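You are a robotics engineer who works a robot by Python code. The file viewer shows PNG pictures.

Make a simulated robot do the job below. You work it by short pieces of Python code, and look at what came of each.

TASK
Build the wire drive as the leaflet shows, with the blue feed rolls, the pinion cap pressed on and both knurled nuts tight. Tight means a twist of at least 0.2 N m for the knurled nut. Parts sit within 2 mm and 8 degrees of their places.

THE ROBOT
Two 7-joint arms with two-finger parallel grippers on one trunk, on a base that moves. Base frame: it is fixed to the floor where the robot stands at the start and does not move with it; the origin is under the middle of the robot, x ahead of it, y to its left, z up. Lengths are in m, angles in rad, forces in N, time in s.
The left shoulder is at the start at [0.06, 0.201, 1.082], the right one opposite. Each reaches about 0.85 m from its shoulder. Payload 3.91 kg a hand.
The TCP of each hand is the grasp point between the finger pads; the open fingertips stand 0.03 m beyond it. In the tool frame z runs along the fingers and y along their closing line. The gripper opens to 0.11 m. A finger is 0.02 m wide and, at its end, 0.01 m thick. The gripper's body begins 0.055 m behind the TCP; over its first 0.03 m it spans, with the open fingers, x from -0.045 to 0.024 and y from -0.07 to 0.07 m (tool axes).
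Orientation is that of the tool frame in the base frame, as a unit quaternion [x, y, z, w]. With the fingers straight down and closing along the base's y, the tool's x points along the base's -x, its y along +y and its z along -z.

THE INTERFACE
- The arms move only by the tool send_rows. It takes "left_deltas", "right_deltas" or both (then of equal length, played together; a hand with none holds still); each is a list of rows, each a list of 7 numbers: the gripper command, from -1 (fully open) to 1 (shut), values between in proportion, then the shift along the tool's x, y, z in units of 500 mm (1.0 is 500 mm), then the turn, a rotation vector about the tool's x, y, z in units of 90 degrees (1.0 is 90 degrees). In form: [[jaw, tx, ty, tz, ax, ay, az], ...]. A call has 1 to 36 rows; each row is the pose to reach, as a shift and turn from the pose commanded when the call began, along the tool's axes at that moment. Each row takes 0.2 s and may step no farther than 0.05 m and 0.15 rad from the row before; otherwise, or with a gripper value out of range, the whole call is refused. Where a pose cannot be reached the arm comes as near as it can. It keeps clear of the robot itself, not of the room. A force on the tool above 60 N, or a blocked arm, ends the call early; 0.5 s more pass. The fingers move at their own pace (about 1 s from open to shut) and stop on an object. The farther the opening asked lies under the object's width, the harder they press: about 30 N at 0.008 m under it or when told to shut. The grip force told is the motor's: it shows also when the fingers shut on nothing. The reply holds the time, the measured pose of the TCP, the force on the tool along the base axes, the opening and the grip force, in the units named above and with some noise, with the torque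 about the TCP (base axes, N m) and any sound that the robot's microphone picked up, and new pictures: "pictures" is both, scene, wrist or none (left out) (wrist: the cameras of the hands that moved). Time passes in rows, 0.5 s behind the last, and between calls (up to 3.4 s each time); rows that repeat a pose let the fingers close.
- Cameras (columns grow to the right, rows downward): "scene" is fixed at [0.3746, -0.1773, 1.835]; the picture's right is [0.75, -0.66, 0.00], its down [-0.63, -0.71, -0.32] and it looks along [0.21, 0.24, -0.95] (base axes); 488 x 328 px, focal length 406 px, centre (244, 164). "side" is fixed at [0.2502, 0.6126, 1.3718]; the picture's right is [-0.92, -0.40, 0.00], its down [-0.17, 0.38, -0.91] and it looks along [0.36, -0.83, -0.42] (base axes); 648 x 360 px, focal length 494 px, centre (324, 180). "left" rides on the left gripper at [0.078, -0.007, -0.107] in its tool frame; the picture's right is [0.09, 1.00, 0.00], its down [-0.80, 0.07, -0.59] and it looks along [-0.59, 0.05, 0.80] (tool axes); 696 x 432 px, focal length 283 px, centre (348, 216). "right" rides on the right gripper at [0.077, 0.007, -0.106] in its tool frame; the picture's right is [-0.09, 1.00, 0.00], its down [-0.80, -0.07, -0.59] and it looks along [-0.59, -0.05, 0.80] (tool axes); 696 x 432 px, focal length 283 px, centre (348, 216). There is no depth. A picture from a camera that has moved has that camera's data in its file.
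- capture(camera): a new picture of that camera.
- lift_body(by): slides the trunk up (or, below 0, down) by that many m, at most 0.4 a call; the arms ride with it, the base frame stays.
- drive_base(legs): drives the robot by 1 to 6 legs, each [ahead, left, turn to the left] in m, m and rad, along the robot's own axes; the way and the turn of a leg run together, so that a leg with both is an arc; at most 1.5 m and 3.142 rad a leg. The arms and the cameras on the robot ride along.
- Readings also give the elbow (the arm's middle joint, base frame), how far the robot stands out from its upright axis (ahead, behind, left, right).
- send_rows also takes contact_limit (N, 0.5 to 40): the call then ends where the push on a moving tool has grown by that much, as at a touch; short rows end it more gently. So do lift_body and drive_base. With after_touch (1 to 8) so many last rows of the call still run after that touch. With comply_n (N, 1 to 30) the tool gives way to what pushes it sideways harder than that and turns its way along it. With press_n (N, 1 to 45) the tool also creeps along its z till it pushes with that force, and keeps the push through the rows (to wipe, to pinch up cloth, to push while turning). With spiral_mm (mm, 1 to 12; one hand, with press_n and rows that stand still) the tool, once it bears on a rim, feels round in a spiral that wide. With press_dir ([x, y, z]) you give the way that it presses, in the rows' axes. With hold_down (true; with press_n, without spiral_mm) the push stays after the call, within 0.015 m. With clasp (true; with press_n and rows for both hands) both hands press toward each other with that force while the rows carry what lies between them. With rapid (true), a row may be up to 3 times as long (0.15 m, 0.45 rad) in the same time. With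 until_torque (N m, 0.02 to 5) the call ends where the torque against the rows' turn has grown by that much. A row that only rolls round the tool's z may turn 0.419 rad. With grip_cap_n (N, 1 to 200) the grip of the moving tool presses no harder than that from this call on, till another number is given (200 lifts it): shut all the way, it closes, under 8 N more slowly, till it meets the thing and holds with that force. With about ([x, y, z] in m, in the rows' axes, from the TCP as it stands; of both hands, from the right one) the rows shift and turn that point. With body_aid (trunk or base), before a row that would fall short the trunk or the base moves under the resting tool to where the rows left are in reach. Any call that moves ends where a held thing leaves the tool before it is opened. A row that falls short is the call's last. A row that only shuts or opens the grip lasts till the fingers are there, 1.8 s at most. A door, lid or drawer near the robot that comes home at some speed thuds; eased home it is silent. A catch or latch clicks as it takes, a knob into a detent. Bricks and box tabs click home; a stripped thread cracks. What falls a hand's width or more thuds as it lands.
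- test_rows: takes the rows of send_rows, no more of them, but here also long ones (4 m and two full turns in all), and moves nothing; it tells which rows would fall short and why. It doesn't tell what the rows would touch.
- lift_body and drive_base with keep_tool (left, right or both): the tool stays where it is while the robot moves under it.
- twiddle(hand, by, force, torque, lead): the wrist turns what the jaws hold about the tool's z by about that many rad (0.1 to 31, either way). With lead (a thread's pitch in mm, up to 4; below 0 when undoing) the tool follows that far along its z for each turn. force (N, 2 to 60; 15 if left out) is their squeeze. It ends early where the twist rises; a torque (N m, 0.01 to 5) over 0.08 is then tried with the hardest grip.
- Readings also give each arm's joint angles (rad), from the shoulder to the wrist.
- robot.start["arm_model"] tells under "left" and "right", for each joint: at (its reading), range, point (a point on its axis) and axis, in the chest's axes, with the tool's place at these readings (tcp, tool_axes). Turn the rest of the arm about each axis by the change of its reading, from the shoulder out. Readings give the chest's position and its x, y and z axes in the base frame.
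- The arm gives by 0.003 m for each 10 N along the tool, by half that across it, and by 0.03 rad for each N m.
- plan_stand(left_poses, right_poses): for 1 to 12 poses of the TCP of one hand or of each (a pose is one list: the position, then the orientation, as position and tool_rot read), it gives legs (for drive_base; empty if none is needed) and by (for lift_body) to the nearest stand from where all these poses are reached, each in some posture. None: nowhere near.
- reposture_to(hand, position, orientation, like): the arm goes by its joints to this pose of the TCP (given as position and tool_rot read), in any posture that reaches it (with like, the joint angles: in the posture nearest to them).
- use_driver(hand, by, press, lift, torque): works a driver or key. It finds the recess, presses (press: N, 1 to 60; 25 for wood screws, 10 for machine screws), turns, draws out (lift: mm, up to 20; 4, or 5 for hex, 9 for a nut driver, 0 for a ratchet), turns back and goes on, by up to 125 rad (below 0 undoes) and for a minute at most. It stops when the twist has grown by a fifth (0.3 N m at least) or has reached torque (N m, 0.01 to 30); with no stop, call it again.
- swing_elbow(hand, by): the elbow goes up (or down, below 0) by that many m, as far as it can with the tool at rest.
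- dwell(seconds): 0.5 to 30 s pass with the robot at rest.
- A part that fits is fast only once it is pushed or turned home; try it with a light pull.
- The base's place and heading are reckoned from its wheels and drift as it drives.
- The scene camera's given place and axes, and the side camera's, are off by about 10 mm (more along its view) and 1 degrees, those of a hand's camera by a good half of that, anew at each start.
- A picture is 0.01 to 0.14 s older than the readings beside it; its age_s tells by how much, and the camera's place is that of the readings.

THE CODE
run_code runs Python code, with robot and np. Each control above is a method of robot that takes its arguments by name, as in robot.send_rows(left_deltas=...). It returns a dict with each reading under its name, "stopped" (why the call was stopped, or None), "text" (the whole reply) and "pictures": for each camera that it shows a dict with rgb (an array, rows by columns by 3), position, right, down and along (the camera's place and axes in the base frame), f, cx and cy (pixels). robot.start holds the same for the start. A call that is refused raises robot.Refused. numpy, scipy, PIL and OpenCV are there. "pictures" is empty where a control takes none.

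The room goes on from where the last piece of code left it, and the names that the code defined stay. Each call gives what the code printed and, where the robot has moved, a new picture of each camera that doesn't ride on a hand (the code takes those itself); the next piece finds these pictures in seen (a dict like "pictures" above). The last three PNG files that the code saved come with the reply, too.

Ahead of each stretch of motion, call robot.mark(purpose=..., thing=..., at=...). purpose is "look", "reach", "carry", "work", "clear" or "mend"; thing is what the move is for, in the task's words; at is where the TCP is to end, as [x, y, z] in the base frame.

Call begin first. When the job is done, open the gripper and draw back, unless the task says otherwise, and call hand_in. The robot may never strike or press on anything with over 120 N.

Request:
begin()

```text
The code runs in /workdir/runs/start0.
clock: 0.0
left_position: [0.413, 0.1659, 1.1962]
left_tool_rot: [0.001, 1.0, 0.0, 0.0]
left_force: [0.0, -0.3, 0.3]
left_torque: [0.04, 0.05, 0.03]
left_width: 0.11
left_finger_force: 0.0
left_joint angles: [-0.452, 0.209, -0.08, 1.492, -0.309, 1.571, 0.393]
left_elbow: [0.1228, 0.2853, 1.4025]
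right_position: [0.4179, -0.1562, 1.2148]
right_tool_rot: [0.0, 1.0, 0.0, -0.001]
right_force: [0.0, -0.2, 0.1]
right_torque: [-0.01, 0.0, 0.01]
right_width: 0.1099
right_finger_force: 0.1
right_joint angles: [-0.696, 0.246, -0.351, 1.421, -0.244, 1.611, 0.354]
right_elbow: [0.1271, -0.2667, 1.4077]
trunk travel left (down, up): [-0.526, 0.064]
robot x, y, heading: [-0.0046, -0.0004, 0.003]
stands out: [0.465, 0.287, 0.358, 0.334]
chest position: [0.0017, 0.0007, 1.0802]
chest axes: [[1.0, 0.0, -0.0015], [0.0, 1.0, -0.0001], [0.0015, 0.0001, 1.0]]
at 0 s; pictures: scene, side
```

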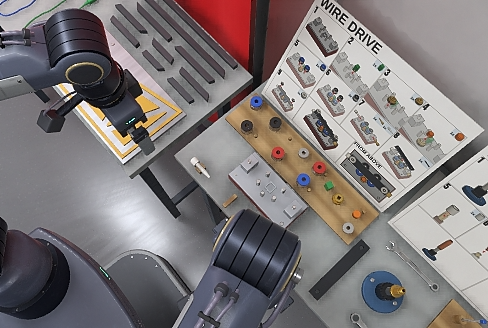

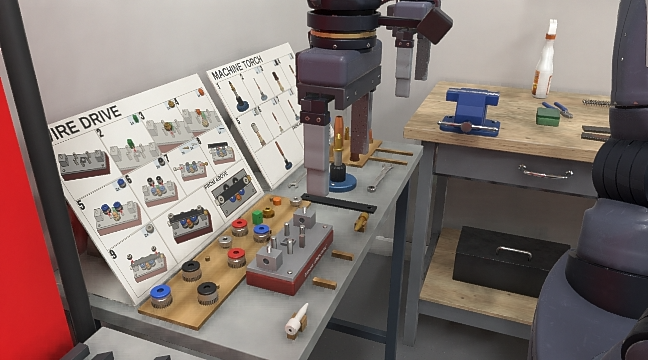

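```python
from PIL import Image
import cv2
print(robot.start.keys())
print(robot.start['text'])
print(robot.start['arm_model'])
def cap(c, name=None, scale=1):
    r = robot.capture(camera=c)
    p = r['pictures'][c]
    im = Image.fromarray(p['rgb'])
    if scale!=1: im = im.resize((int(im.width*scale), int(im.height*scale)), Image.LANCZOS)
    im.save((name or c)+'.png')
    return p
P={}
for c in ['scene','side','left','right']:
    P[c]=cap(c,scale=2)
    print({k:v for k,v in P[c].items() if k!='rgb'})
```

```text
dict_keys(['stopped', 'text', 'clock', 'left_position', 'left_tool_rot', 'left_force', 'left_torque', 'left_width', 'left_finger_force', 'left_joint angles', 'left_elbow', 'right_position', 'right_tool_rot', 'right_force', 'right_torque', 'right_width', 'right_finger_force', 'right_joint angles', 'right_elbow', 'trunk travel left (down, up)', 'robot x, y, heading', 'stands out', 'chest position', 'chest axes', 'pictures', 'arm_model'])
clock: 0.0
left_position: [0.413, 0.1659, 1.1962]
left_tool_rot: [0.001, 1.0, 0.0, 0.0]
left_force: [0.0, -0.3, 0.3]
left_torque: [0.04, 0.05, 0.03]
left_width: 0.11
left_finger_force: 0.0
left_joint angles: [-0.452, 0.209, -0.08, 1.492, -0.309, 1.571, 0.393]
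left_elbow: [0.1228, 0.2853, 1.4025]
right_position: [0.4179, -0.1562, 1.2148]
right_tool_rot: [0.0, 1.0, 0.0, -0.001]
right_force: [0.0, -0.2, 0.1]
right_torque: [-0.01, 0.0, 0.01]
right_width: 0.1099
right_finger_force: 0.1
right_joint angles: [-0.696, 0.246, -0.351, 1.421, -0.244, 1.611, 0.354]
right_elbow: [0.1271, -0.2667, 1.4077]
trunk travel left (down, up): [-0.526, 0.064]
robot x, y, heading: [-0.0046, -0.0004, 0.003]
stands out: [0.465, 0.287, 0.358, 0.334]
chest position: [0.0017, 0.0007, 1.0802]
chest axes: [[1.0, 0.0, -0.0015], [0.0, 1.0, -0.0001], [0.0015, 0.0001, 1.0]]
{'left': {'at': [-0.45169, 0.20979, -0.07959, 1.49156, -0.30875, 1.57149, 0.39287], 'range': [[-2.25147, 2.25147], [-1.46608, 2.05949], [-2.56563, 2.56563], [0.03491, 2.6529], [-2.86234, 2.86234], [-2.00713, 2.00713], [-3.00197, 3.00197]], 'point': [[0.0586, 0.1462, -0.1509], [0.0584, 0.2013, 0.0003], [0.0773, 0.2267, 0.0967], [0.1212, 0.2858, 0.3215], [0.2135, 0.2476, 0.3218], [0.4095, 0.1664, 0.3225], [0.4097, 0.1664, 0.2525]], 'axis': [[-0.0014, 0.3429, 0.9394], [0.437, 0.8451, -0.3078], [-0.1859, -0.25, -0.9503], [0.3656, 0.8801, -0.303], [-0.9239, 0.3827, -0.0033], [0.3827, 0.9239, 0.0009], [-0.0027, 0.0001, 1.0]], 'slides': [False, False, False, False, False, False, False], 'tcp': [0.4101, 0.1664, 0.1175], 'tool_axes': [[-1.0, -0.0001, -0.0027], [-0.0001, 1.0, -0.0001], [0.0027, -0.0001, -1.0]]}, 'right': {'at': [-0.69569, 0.24557, -0.35081, 1.42035, -0.24452, 1.61146, 0.3543], 'range': [[-2.25147, 2.25147], [-1.46608, 2.05949], [-2.56563, 2.56563], [0.03491, 2.6529], [-2.86234, 2.86234], [-2.00713, 2.00713], [-3.00197, 3.00197]], 'point': [[0.0586, -0.1463, -0.1509], [0.0584, -0.2015, 0.0003], [0.0772, -0.2204, 0.0981], [0.121, -0.2645, 0.3264], [0.2145, -0.2298, 0.3307], [0.4134, -0.1563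, 0.3397], [0.4135, -0.1563, 0.2697]], 'axis': [[0.0014, 0.343, -0.9394], [-0.6413, 0.7211, 0.2623], [0.1852, -0.1864, 0.9649], [-0.3463, 0.9065, 0.2415], [0.937, 0.3467, 0.0425], [-0.347, 0.9379, -0.0004], [0.0018, 0.0003, -1.0]], 'slides': [False, False, False, False, False, False, False], 'tcp': [0.4137, -0.1562, 0.1347], 'tool_axes': [[-1.0, 0.0, -0.0018], [0.0, 1.0, 0.0003], [0.0018, 0.0003, -1.0]]}}
{'position': array([ 0.3746, -0.1773,  1.835 ]), 'right': array([ 0.751 , -0.6603,  0.    ]), 'down': array([-0.6263, -0.7122, -0.3171]), 'along': array([ 0.2094,  0.2381, -0.9484]), 'f': 405.6, 'cx': 244.0, 'cy': 164.0, 'age_s': 0.034}
{'position': array([0.2502, 0.6126, 1.3718]), 'right': array([-0.9182, -0.3962,  0.    ]), 'down': array([-0.1659,  0.3844, -0.9081]), 'along': array([ 0.3598, -0.8338, -0.4187]), 'f': 494.0, 'cx': 324.0, 'cy': 180.0, 'age_s': 0.038}
{'position': array([0.3342, 0.1605, 1.3046]), 'right': array([-8.800e-02,  9.961e-01,  5.000e-04]), 'down': array([0.8011, 0.0705, 0.5943]), 'along': array([ 0.592 ,  0.0527, -0.8043]), 'f': 283.2, 'cx': 348.0, 'cy': 216.0, 'age_s': 0.031}
{'position': array([ 0.3404, -0.1477,  1.3213]), 'right': array([ 8.850e-02,  9.961e-01, -5.000e-04]), 'down': array([ 0.8023, -0.071 ,  0.5926]), 'along': array([ 0.5902, -0.0529, -0.8055]), 'f': 283.2, 'cx': 348.0, 'cy': 216.0, 'age_s': 0.047}
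at 0 s; pictures: side.png, left.png, right.png
```

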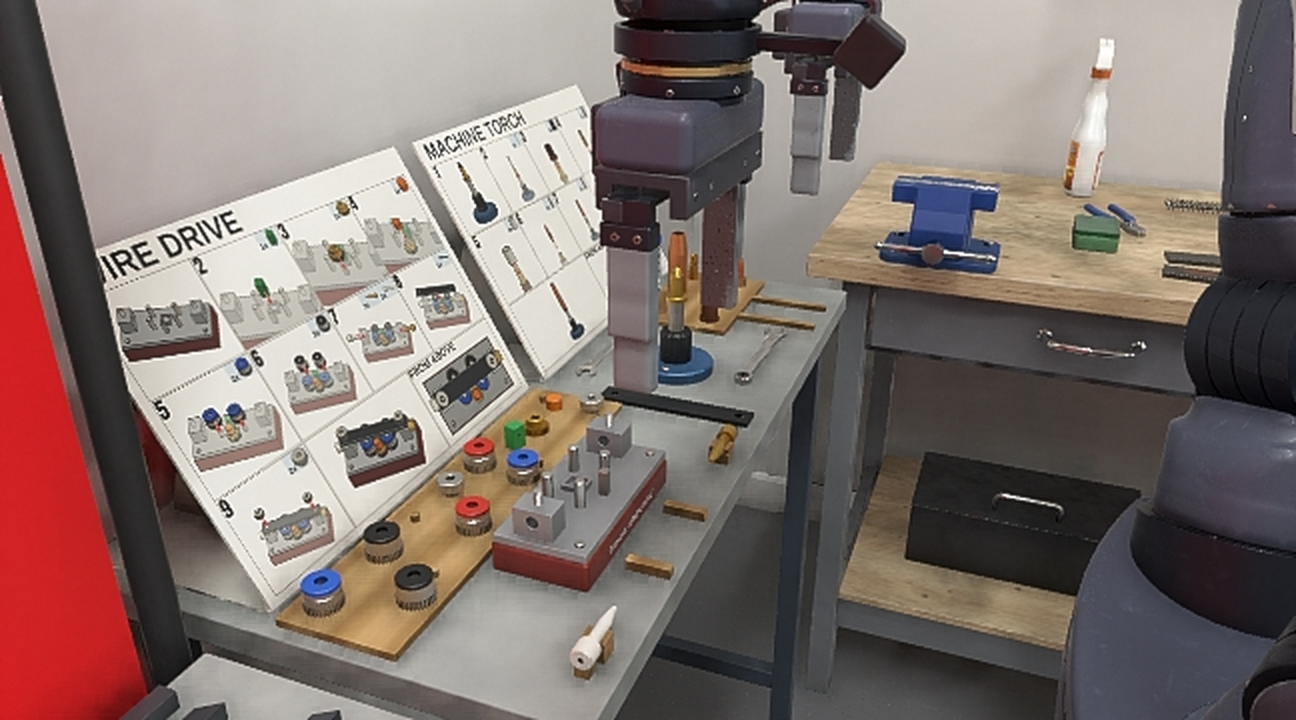

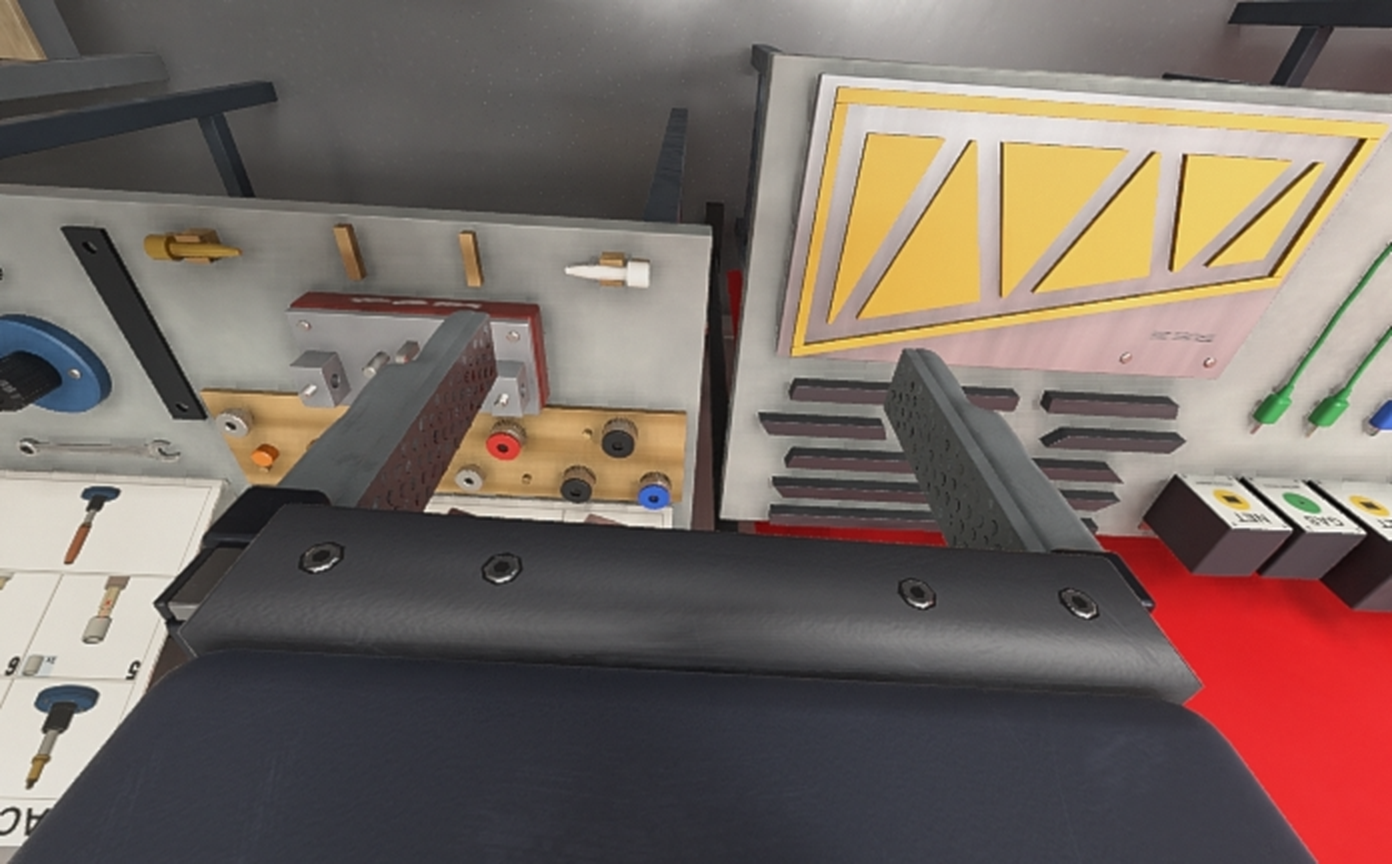

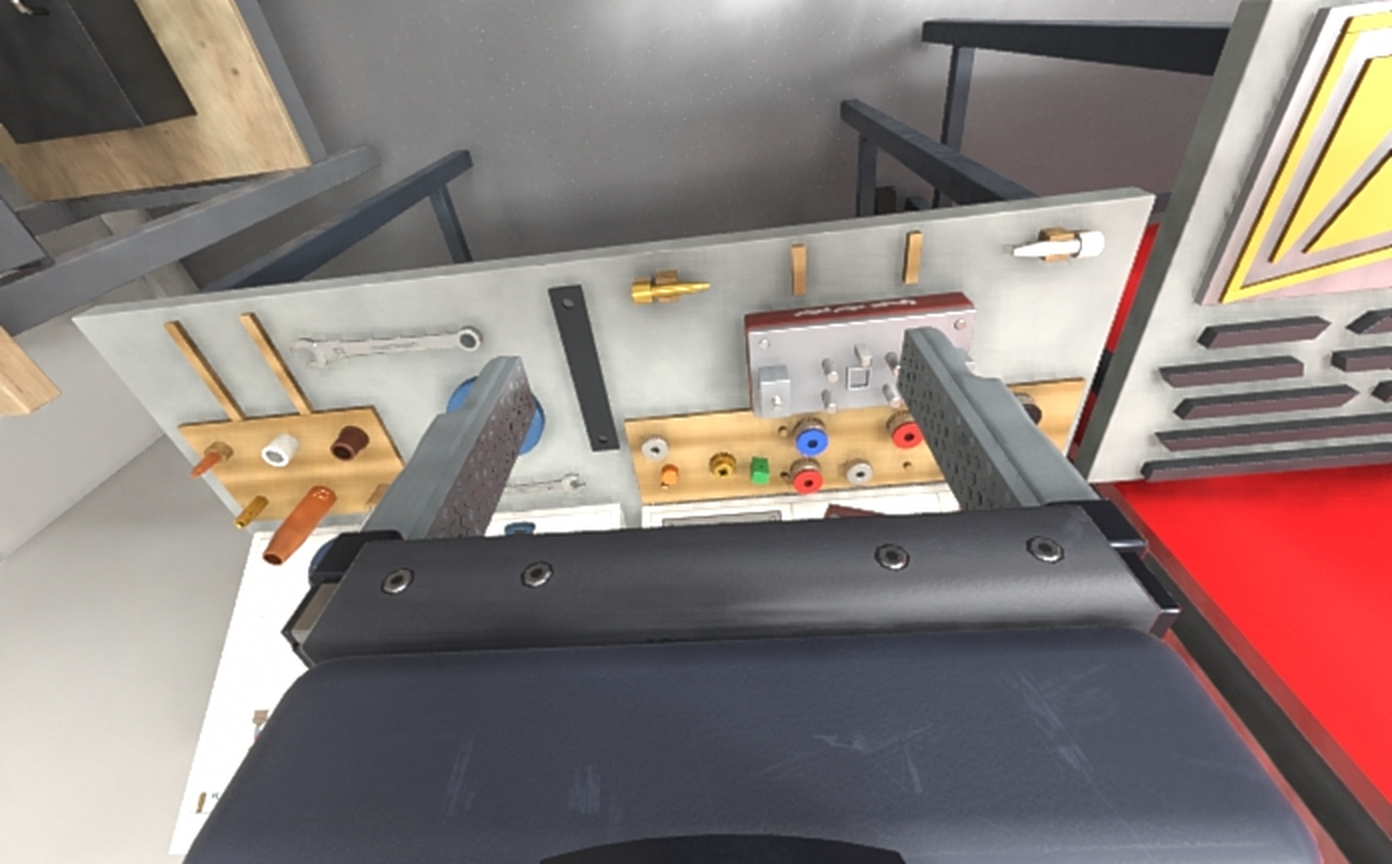

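```python
def avg(c,n=8):
    ps=[robot.capture(camera=c)['pictures'][c] for _ in range(n)]
    p=dict(ps[-1]); p['rgb']=np.mean([q['rgb'].astype(float) for q in ps],0).round().astype(np.uint8)
    return p
def crop(p,box,s,name):
    im=Image.fromarray(p['rgb']).crop(box)
    im=im.resize((int(im.width*s),int(im.height*s)),Image.BICUBIC); im.save(name+'.png')
A={c:avg(c) for c in ['scene','side','left','right']}
crop(A['scene'],(260,0,488,220),6,'a')
crop(A['side'],(40,65,280,315),5.5,'b')
crop(A['scene'],(170,85,400,310),6,'c')
print(robot.capture(camera='side')['text'])
```

```text
taken
at 0 s; pictures: a.png, b.png, c.png
```

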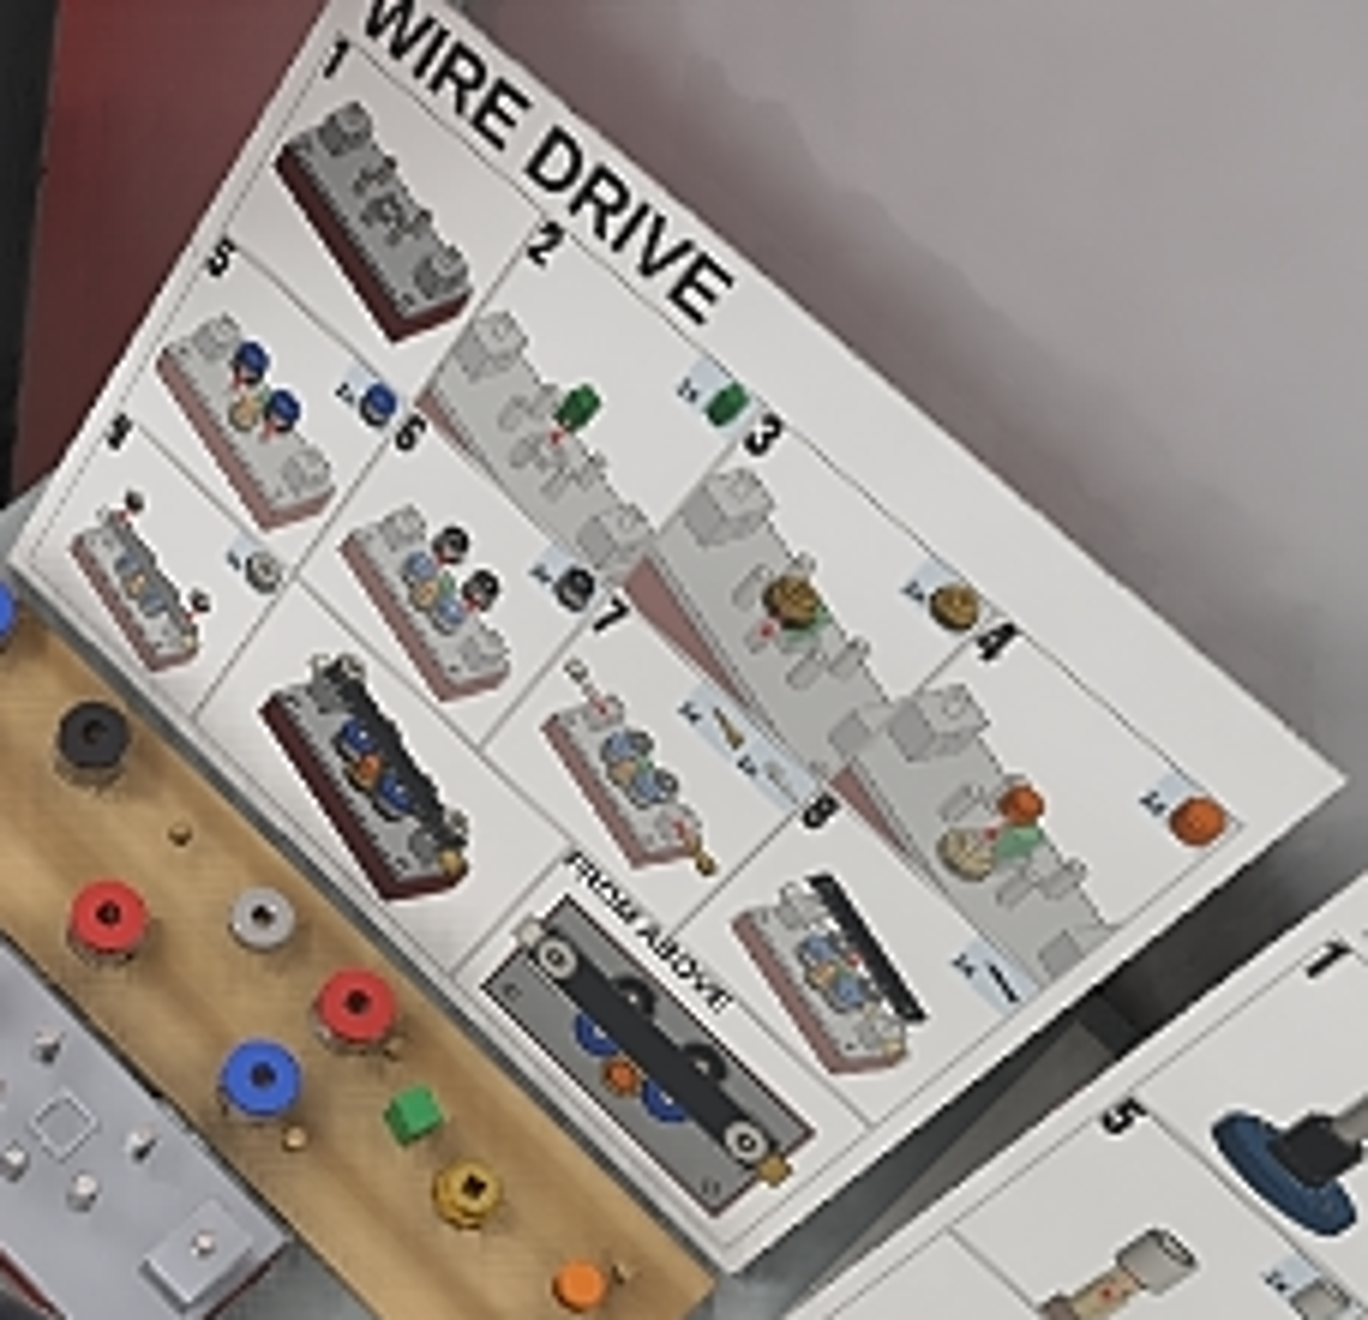

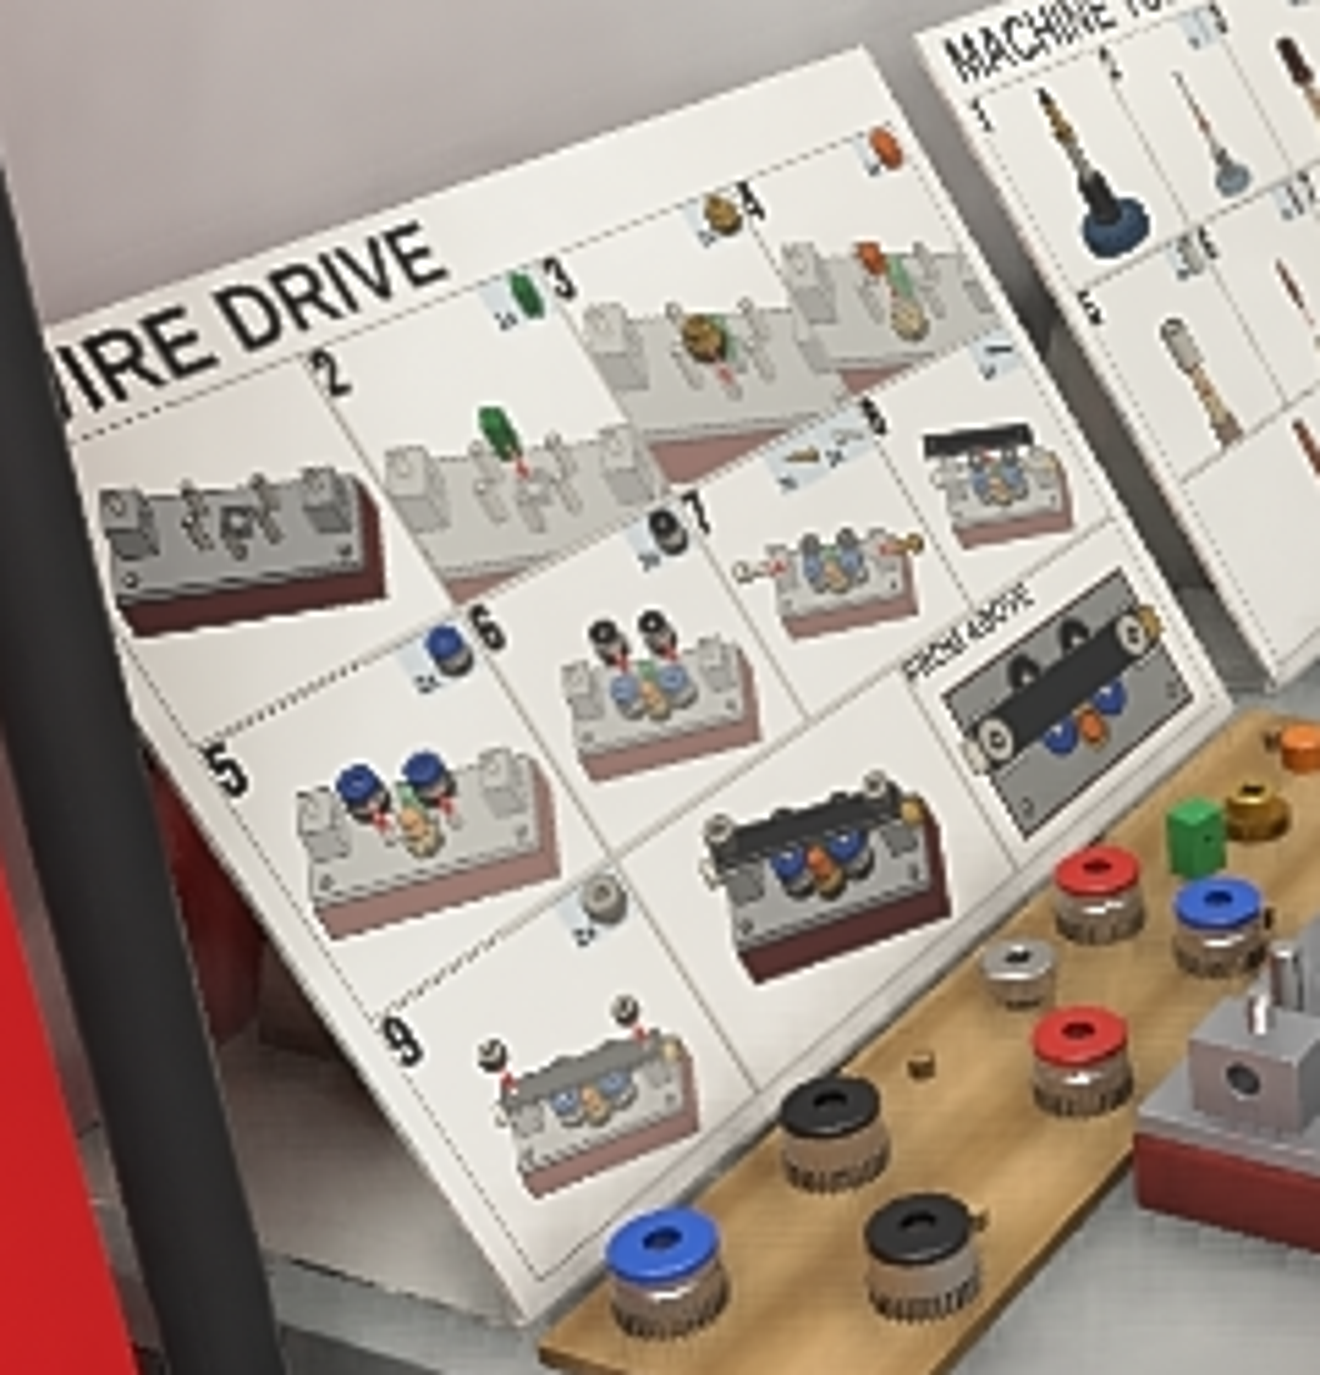

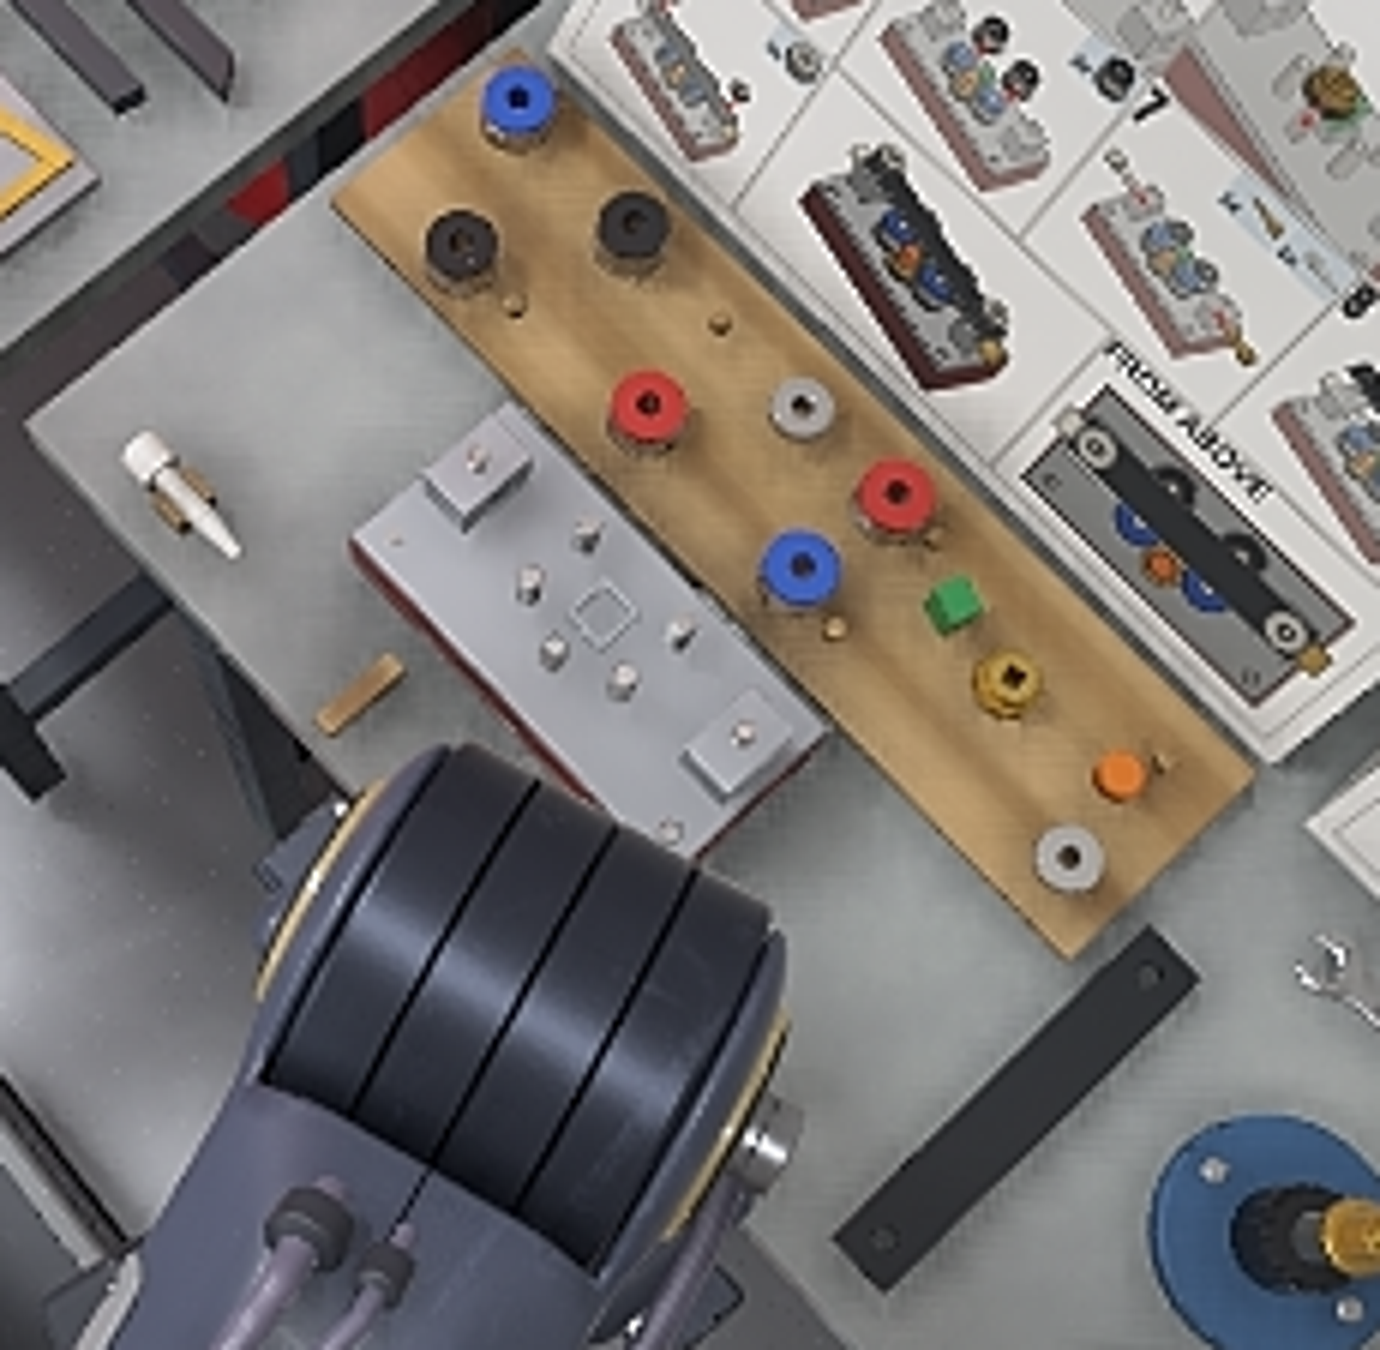

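```python
crop(A['side'],(130,180,390,350),5.5,'a')
crop(A['right'],(260,95,580,265),4.5,'b')
crop(A['left'],(20,95,370,265),4,'c')
```

```text
at 0 s; pictures: a.png, b.png, c.png
```

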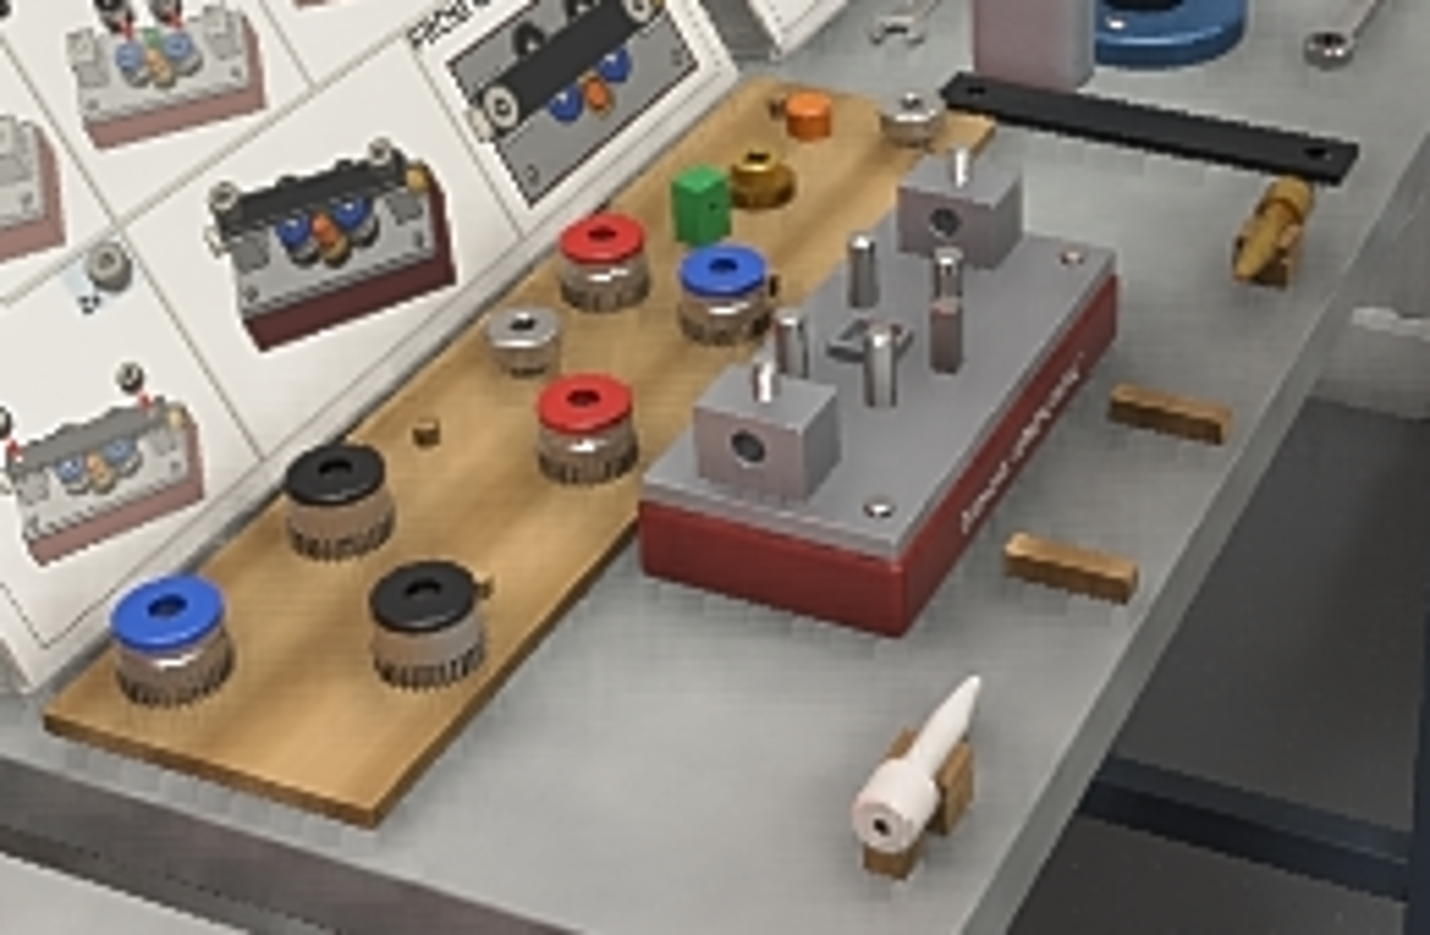

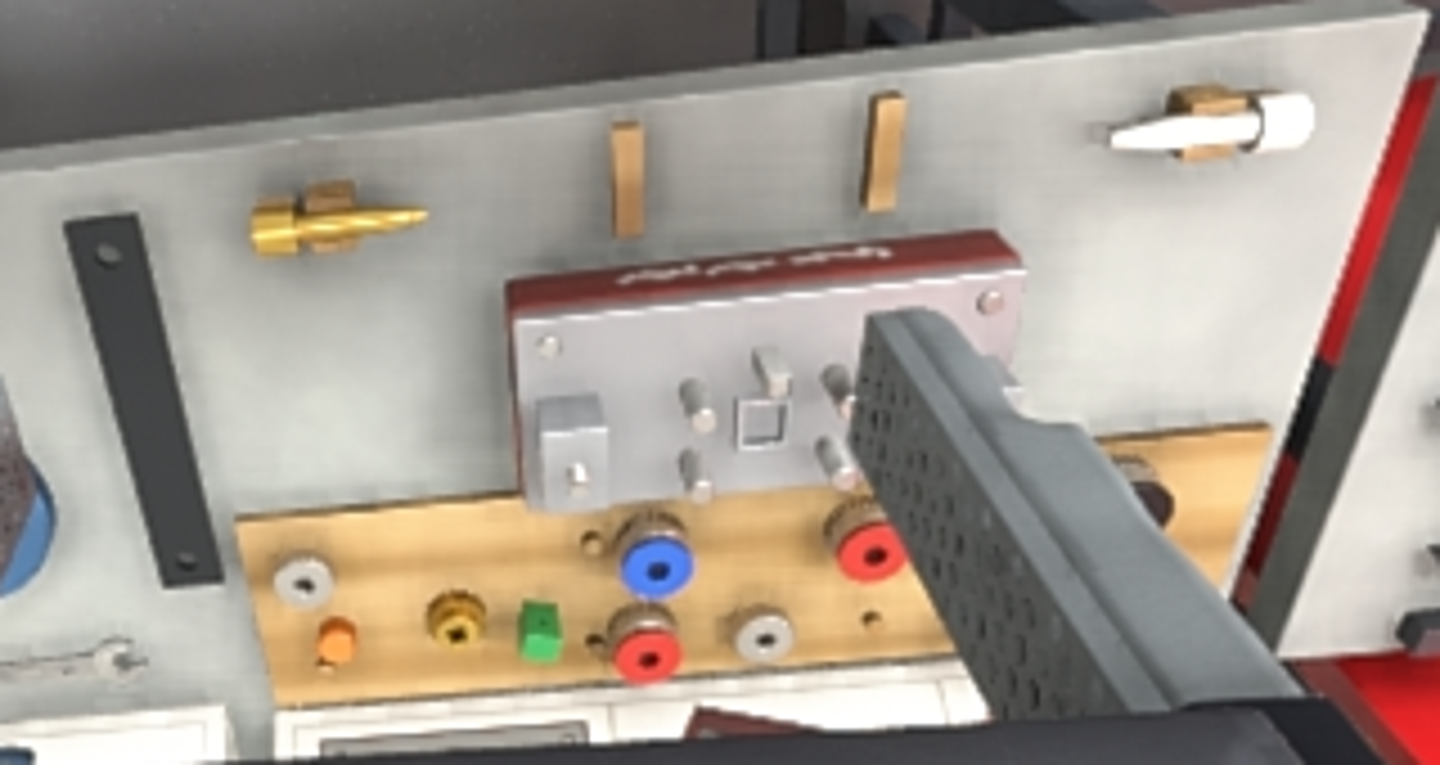

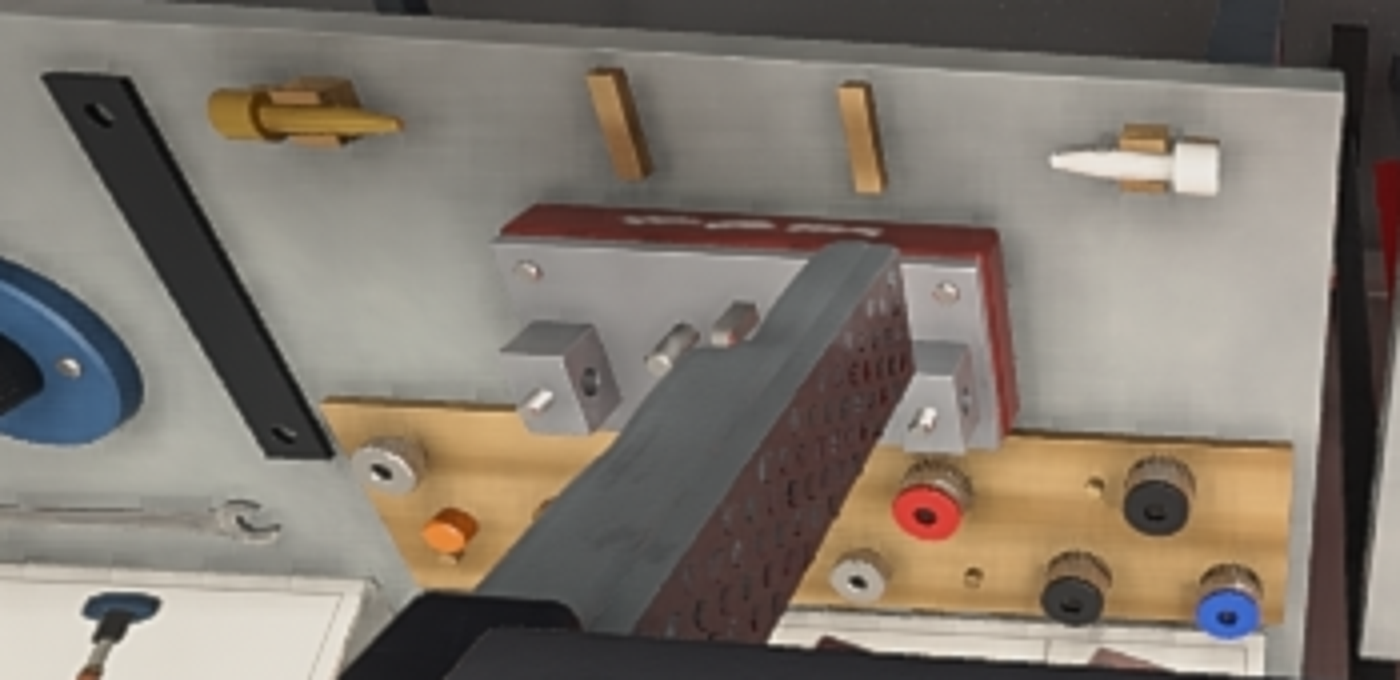

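```python
from scipy.spatial.transform import Rotation as Rot
from scipy.optimize import least_squares
np.set_printoptions(precision=4,suppress=True,linewidth=160)
def cv(d,o,s): return {k:(o[0]+v[0]/s,o[1]+v[1]/s) for k,v in d.items()}
obs0={
'scene':cv(dict(blueA=(519,98),blackA=(461,243),blackB=(633,223),redA=(648,403),nutA=(801,405),redB=(897,493),blueB=(802,567),green=(957,599),pinion=(1014,678),cap=(1122,774),nutB=(1070,856),studL=(478,456),studR=(744,733),screwL=(397,541),screwR=(670,831),wtip=(237,555),barF=(1149,975),barN=(882,1240),trayNL=(332,201),trayNR=(1071,958),trayFL=(520,48),tab=(25,421),pinFL=(588,530),pinNL=(532,578),shaft=(555,648),pinNR=(624,676),pinFR=(684,628),pocket=(604,617)),(170,85),6),
'side':cv(dict(blueA=(168,605),blackA=(423,590),blackB=(336,467),redA=(584,399),nutA=(523,324),redB=(602,235),blueB=(723,265),green=(700,178),pinion=(758,158),cap=(809,101),nutB=(912,103),studL=(764,366),studR=(961,151),screwL=(879,507),screwR=(1072,256),wtip=(976,680),barF=(973,91),barN=(1315,153),trayNL=(375,812),trayFL=(45,712),trayNR=(995,120),pinFL=(790,314),pinNL=(880,329),shaft=(947,303),pinNR=(947,254),pinFR=(862,238),pocket=(870,335)),(130,180),5.5),
'right':cv(dict(redA=(876,555),nutA=(765,639),redB=(649,659),blueB=(659,569),green=(541,646),pinion=(457,635),cap=(336,645),nutB=(303,583),studR=(578,484),screwL=(990,302),screwR=(548,346),wtip=(1110,138),btip=(428,214),barF=(186,560),barN=(108,254),trayNR=(237,518),trayNL=(1270,426),tab=(1430,12),shaft=(776,383),pinNR=(703,419),pinFR=(701,489),pinFL=(846,477),pocket=(762,423)),(260,95),4.5),
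'left':cv(dict(blueA=(1227,617),blackA=(1156,511),blackB=(1072,604),redA=(925,515),nutA=(857,581),cap=(445,535),nutB=(380,470),studL=(922,424),studR=(533,406),screwL=(946,292),screwR=(527,270),wtip=(1050,160),btip=(403,125),barF=(284,432),barN=(99,114),trayNR=(324,402),trayNL=(1293,447),tab=(1343,92),shaft=(725,333),pinNR=(657,363)),(20,95),4)}
def camR(p): 
    M=np.array([p['right'],p['down'],p['along']]).T
    return Rot.from_matrix(M).as_matrix()
cams=list(obs0); names=sorted({k for c in cams for k in obs0[c]})
def prj(pos,R,p,X):
    q=(np.asarray(X)-pos)@R
    return np.stack([p['cx']+p['f']*q[...,0]/q[...,2],p['cy']+p['f']*q[...,1]/q[...,2]],-1)
def res(x,ret=False):
    r=[];X=x[24:].reshape(-1,3);out={}
    for i,c in enumerate(cams):
        d=x[6*i:6*i+6];p=A[c]
        pos=p['position']+d[:3];R=Rot.from_rotvec(d[3:]).as_matrix()@camR(p)
        out[c]=(pos,R)
        s=1 if i<2 else .55
        r+=list(d[:3]/(.007*s))+list(d[3:]/(.012*s))
        for k,uv in obs0[c].items():
            r+=list((prj(pos,R,p,X[names.index(k)])-uv)/.4)
    return out if ret else np.array(r)
x0=np.r_[np.zeros(24),np.tile([.6,0,.85],len(names))]
s=least_squares(res,x0)
print(s.x[:24].reshape(4,6),np.sqrt(np.mean(s.fun**2)))
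X0={k:s.x[24:].reshape(-1,3)[i] for i,k in enumerate(names)}
C0=res(s.x,True)
for k in names: print(k,X0[k],[ (c,np.round(prj(*C0[c],A[c],X0[k])-obs0[c][k],1)) for c in cams if k in obs0[c]])
```

```text
[[ 0.0054  0.0016 -0.0154 -0.0081 -0.0043  0.0128]
 [-0.0052  0.0085  0.0059  0.0027  0.0009 -0.0083]
 [-0.0058 -0.0028  0.0051 -0.0028  0.0004  0.0029]
 [ 0.0057 -0.0003 -0.0022  0.0032 -0.0022 -0.0022]] 0.5696819621643797
barF [ 0.6627 -0.2728  0.8793] [('scene', array([0.2, 0. ])), ('side', array([ 0.4, -0.1])), ('right', array([ 0. , -0.1])), ('left', array([0.2, 0.2]))]
barN [ 0.5186 -0.2757  0.88  ] [('scene', array([ 0.3, -0.3])), ('side', array([ 0.1, -0.4])), ('right', array([-0.1, -0.1])), ('left', array([ 0.2, -0.3]))]
blackA [0.6525 0.1194 0.9073] [('scene', array([ 0.1, -0.1])), ('side', array([ 0., -0.])), ('left', array([ 0. , -0.1]))]
blackB [0.7111 0.0802 0.9078] [('scene', array([-0.1,  0. ])), ('side', array([-0.1, -0. ])), ('left', array([-0.1, -0. ]))]
blueA [0.7132 0.1532 0.9079] [('scene', array([-0. , -0.1])), ('side', array([-0., -0.])), ('left', array([-0. , -0.1]))]
blueB [ 0.664  -0.071   0.9064] [('scene', array([-0.1, -0.1])), ('side', array([0., 0.])), ('right', array([-0.1,  0. ]))]
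btip [ 0.5084 -0.1555  0.8928] [('right', array([0. , 0.1])), ('left', array([ 0. , -0.1]))]
cap [ 0.705  -0.2105  0.8941] [('scene', array([-0. , -0.1])), ('side', array([0. , 0.5])), ('right', array([0.1, 0.1])), ('left', array([-0.3,  0.1]))]
green [ 0.701  -0.1202  0.9075] [('scene', array([0.1, 0. ])), ('side', array([0., 0.])), ('right', array([ 0.1, -0. ]))]
nutA [ 0.7123 -0.0215  0.8997] [('scene', array([0.2, 0.2])), ('side', array([ 0. , -0.1])), ('right', array([0.1, 0.1])), ('left', array([ 0.1, -0.1]))]
nutB [ 0.6652 -0.2202  0.8984] [('scene', array([-0.1,  0.3])), ('side', array([-0. , -0.3])), ('right', array([-0.,  0.])), ('left', array([0.3, 0. ]))]
pinFL [ 0.6038 -0.0101  0.9357] [('scene', array([-0. , -0.5])), ('side', array([0.2, 0. ])), ('right', array([-0.2, -0.1]))]
pinFR [ 0.6056 -0.0623  0.9346] [('scene', array([-0.1, -0.3])), ('side', array([0.1, 0. ])), ('right', array([-0.2, -0. ]))]
pinNL [ 0.5741 -0.0117  0.9365] [('scene', array([-0.,  0.])), ('side', array([-0., -0.]))]
pinNR [ 0.5754 -0.063   0.9354] [('scene', array([0.2, 0.3])), ('side', array([ 0.1, -0.1])), ('right', array([0.1, 0.2])), ('left', array([ 0.2, -0.2]))]
pinion [ 0.6985 -0.1565  0.8987] [('scene', array([-0., -0.])), ('side', array([-0.3, -0.2])), ('right', array([-0.1, -0.3]))]
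pocket [ 0.5904 -0.0369  0.9159] [('scene', array([ 0.1, -0.4])), ('side', array([0.2, 0. ])), ('right', array([-0.1, -0.1]))]
redA [0.6638 0.0177 0.9066] [('scene', array([0.1, 0.2])), ('side', array([-0.1, -0.2])), ('right', array([ 0., -0.])), ('left', array([ 0.2, -0.1]))]
redB [ 0.7136 -0.0734  0.906 ] [('scene', array([-0.,  0.])), ('side', array([-0.1, -0.1])), ('right', array([-0. , -0.1]))]
screwL [0.5496 0.0398 0.9118] [('scene', array([-0.4, -0.5])), ('side', array([-0. , -0.2])), ('right', array([-0.4, -0.1])), ('left', array([ 0.1, -0.1]))]
screwR [ 0.5538 -0.1155  0.9118] [('scene', array([0.1, 0.3])), ('side', array([ 0.1, -0.4])), ('right', array([-0. , -0.1])), ('left', array([0.4, 0.1]))]
shaft [ 0.5634 -0.0376  0.9328] [('scene', array([0.1, 0.2])), ('side', array([0.1, 0.5])), ('right', array([ 0.3, -0.4])), ('left', array([-0.4,  0.7]))]
studL [0.5875 0.0357 0.9474] [('scene', array([-0.2,  0.1])), ('side', array([0.2, 0.3])), ('left', array([-0.1,  0.4]))]
studR [ 0.5919 -0.1082  0.9461] [('scene', array([-0.1,  0.2])), ('side', array([-0.3,  0.4])), ('right', array([0.2, 0. ])), ('left', array([-0.4,  0.1]))]
tab [0.4735 0.185  0.8741] [('scene', array([0.2, 0.2])), ('right', array([ 0.1, -0. ])), ('left', array([0.1, 0. ]))]
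trayFL [0.738  0.1797 0.8828] [('scene', array([-0. ,  0.1])), ('side', array([-0.1, -0. ]))]
trayNL [0.6304 0.1773 0.8823] [('scene', array([-0.2,  0. ])), ('side', array([-0.2,  0.1])), ('right', array([0.2, 0.1])), ('left', array([-0.5, -0.2]))]
trayNR [ 0.643  -0.2475  0.8805] [('scene', array([-0.6, -0.1])), ('side', array([-0.3,  0.5])), ('right', array([-0.3,  0.6])), ('left', array([-0.3, -0.2]))]
wtip [0.5011 0.0785 0.8931] [('scene', array([0.3, 0.2])), ('side', array([-0. , -0.1])), ('right', array([0.1, 0.2])), ('left', array([ 0.3, -0.3]))]
at 0 s; pictures: none, as the robot has not moved
```

```python
def montage(items,name,cols=None):
    ims=[]
    for p,box,s in items:
        im=Image.fromarray(p['rgb']).crop(box); ims.append(im.resize((int(im.width*s),int(im.height*s)),Image.BICUBIC))
    cols=cols or len(ims); w=max(i.width for i in ims); h=max(i.height for i in ims)
    M=Image.new('RGB',(w*cols,h*((len(ims)+cols-1)//cols)))
    for k,i in enumerate(ims): M.paste(i,((k%cols)*w,(k//cols)*h))
    M.save(name+'.png')
montage([(A['right'],(190,165,280,255),8),(A['right'],(440,150,530,240),8)],'a')
montage([(A['left'],(170,145,260,235),8),(A['left'],(435,160,525,250),8)],'b')
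for i in range(3):
    r=robot.capture(camera='right'); print(r.keys(), r['pictures']['right']['position'],r['pictures']['right']['along'])
def Rz(yaw):  # fingers down, yaw in degrees about base z
    return Rot.from_euler('z',yaw,degrees=True)*Rot.from_quat([0,1,0,0])
def pose(p,yaw): return list(map(float,p))+list(map(float,Rz(yaw).as_quat()))
RP=[pose([.701,-.12,.925],90),pose([.59,-.037,.955],0),pose([.70,-.157,.92],0),pose([.705,-.21,.915],0),pose([.664,-.071,.925],45),pose([.508,-.21,.915],90),pose([.59,-.13,.95],90),pose([.59,-.274,.906],0),pose([.59,-.06,.97],90),pose([.712,-.02,.92],0),pose([.5875,.036,.975],0),pose([.712,-.02,1.03],0)]
LP=[pose([.713,.153,.925],0),pose([.713,.153,1.03],0),pose([.711,.08,.925],0),pose([.574,-.012,.955],-45),pose([.605,-.062,.955],0),pose([.5,.135,.915],-90),pose([.587,.06,.95],-90)]
r=robot.plan_stand(left_poses=LP,right_poses=RP); print(r['text'])
def tri(obs):
    Am=np.zeros((3,3));b=np.zeros(3)
    for pos,R,p,uv in obs:
        d=R@np.array([(uv[0]-p['cx'])/p['f'],(uv[1]-p['cy'])/p['f'],1]);d/=np.linalg.norm(d)
        M=np.eye(3)-np.outer(d,d);Am+=M;b+=M@pos
    return np.linalg.solve(Am,b)
print('leaflet top right',tri([(*C0['scene'],A['scene'],(260+1348/6,778/6)),(*C0['side'],A['side'],(40+862/5.5,65+45/5.5))]))
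print('leaflet bottom right',tri([(*C0['scene'],A['scene'],(260+732/6,1272/6)),(*C0['side'],A['side'],(40+1232/5.5,65+708/5.5))]))
```

```text
dict_keys(['stopped', 'text', 'taken', 'pictures']) [ 0.3404 -0.1477  1.3213] [ 0.5902 -0.0529 -0.8055]
dict_keys(['stopped', 'text', 'taken', 'pictures']) [ 0.3404 -0.1477  1.3213] [ 0.5902 -0.0529 -0.8055]
dict_keys(['stopped', 'text', 'taken', 'pictures']) [ 0.3404 -0.1477  1.3213] [ 0.5902 -0.0529 -0.8055]
legs: [[0.15, 0.0, 0.0]]
by: 0.0
leaflet top right [ 0.9063 -0.244   1.1406]
leaflet bottom right [ 0.7581 -0.2462  0.8798]
at 0 s; pictures: scene, side, a.png, b.png
```

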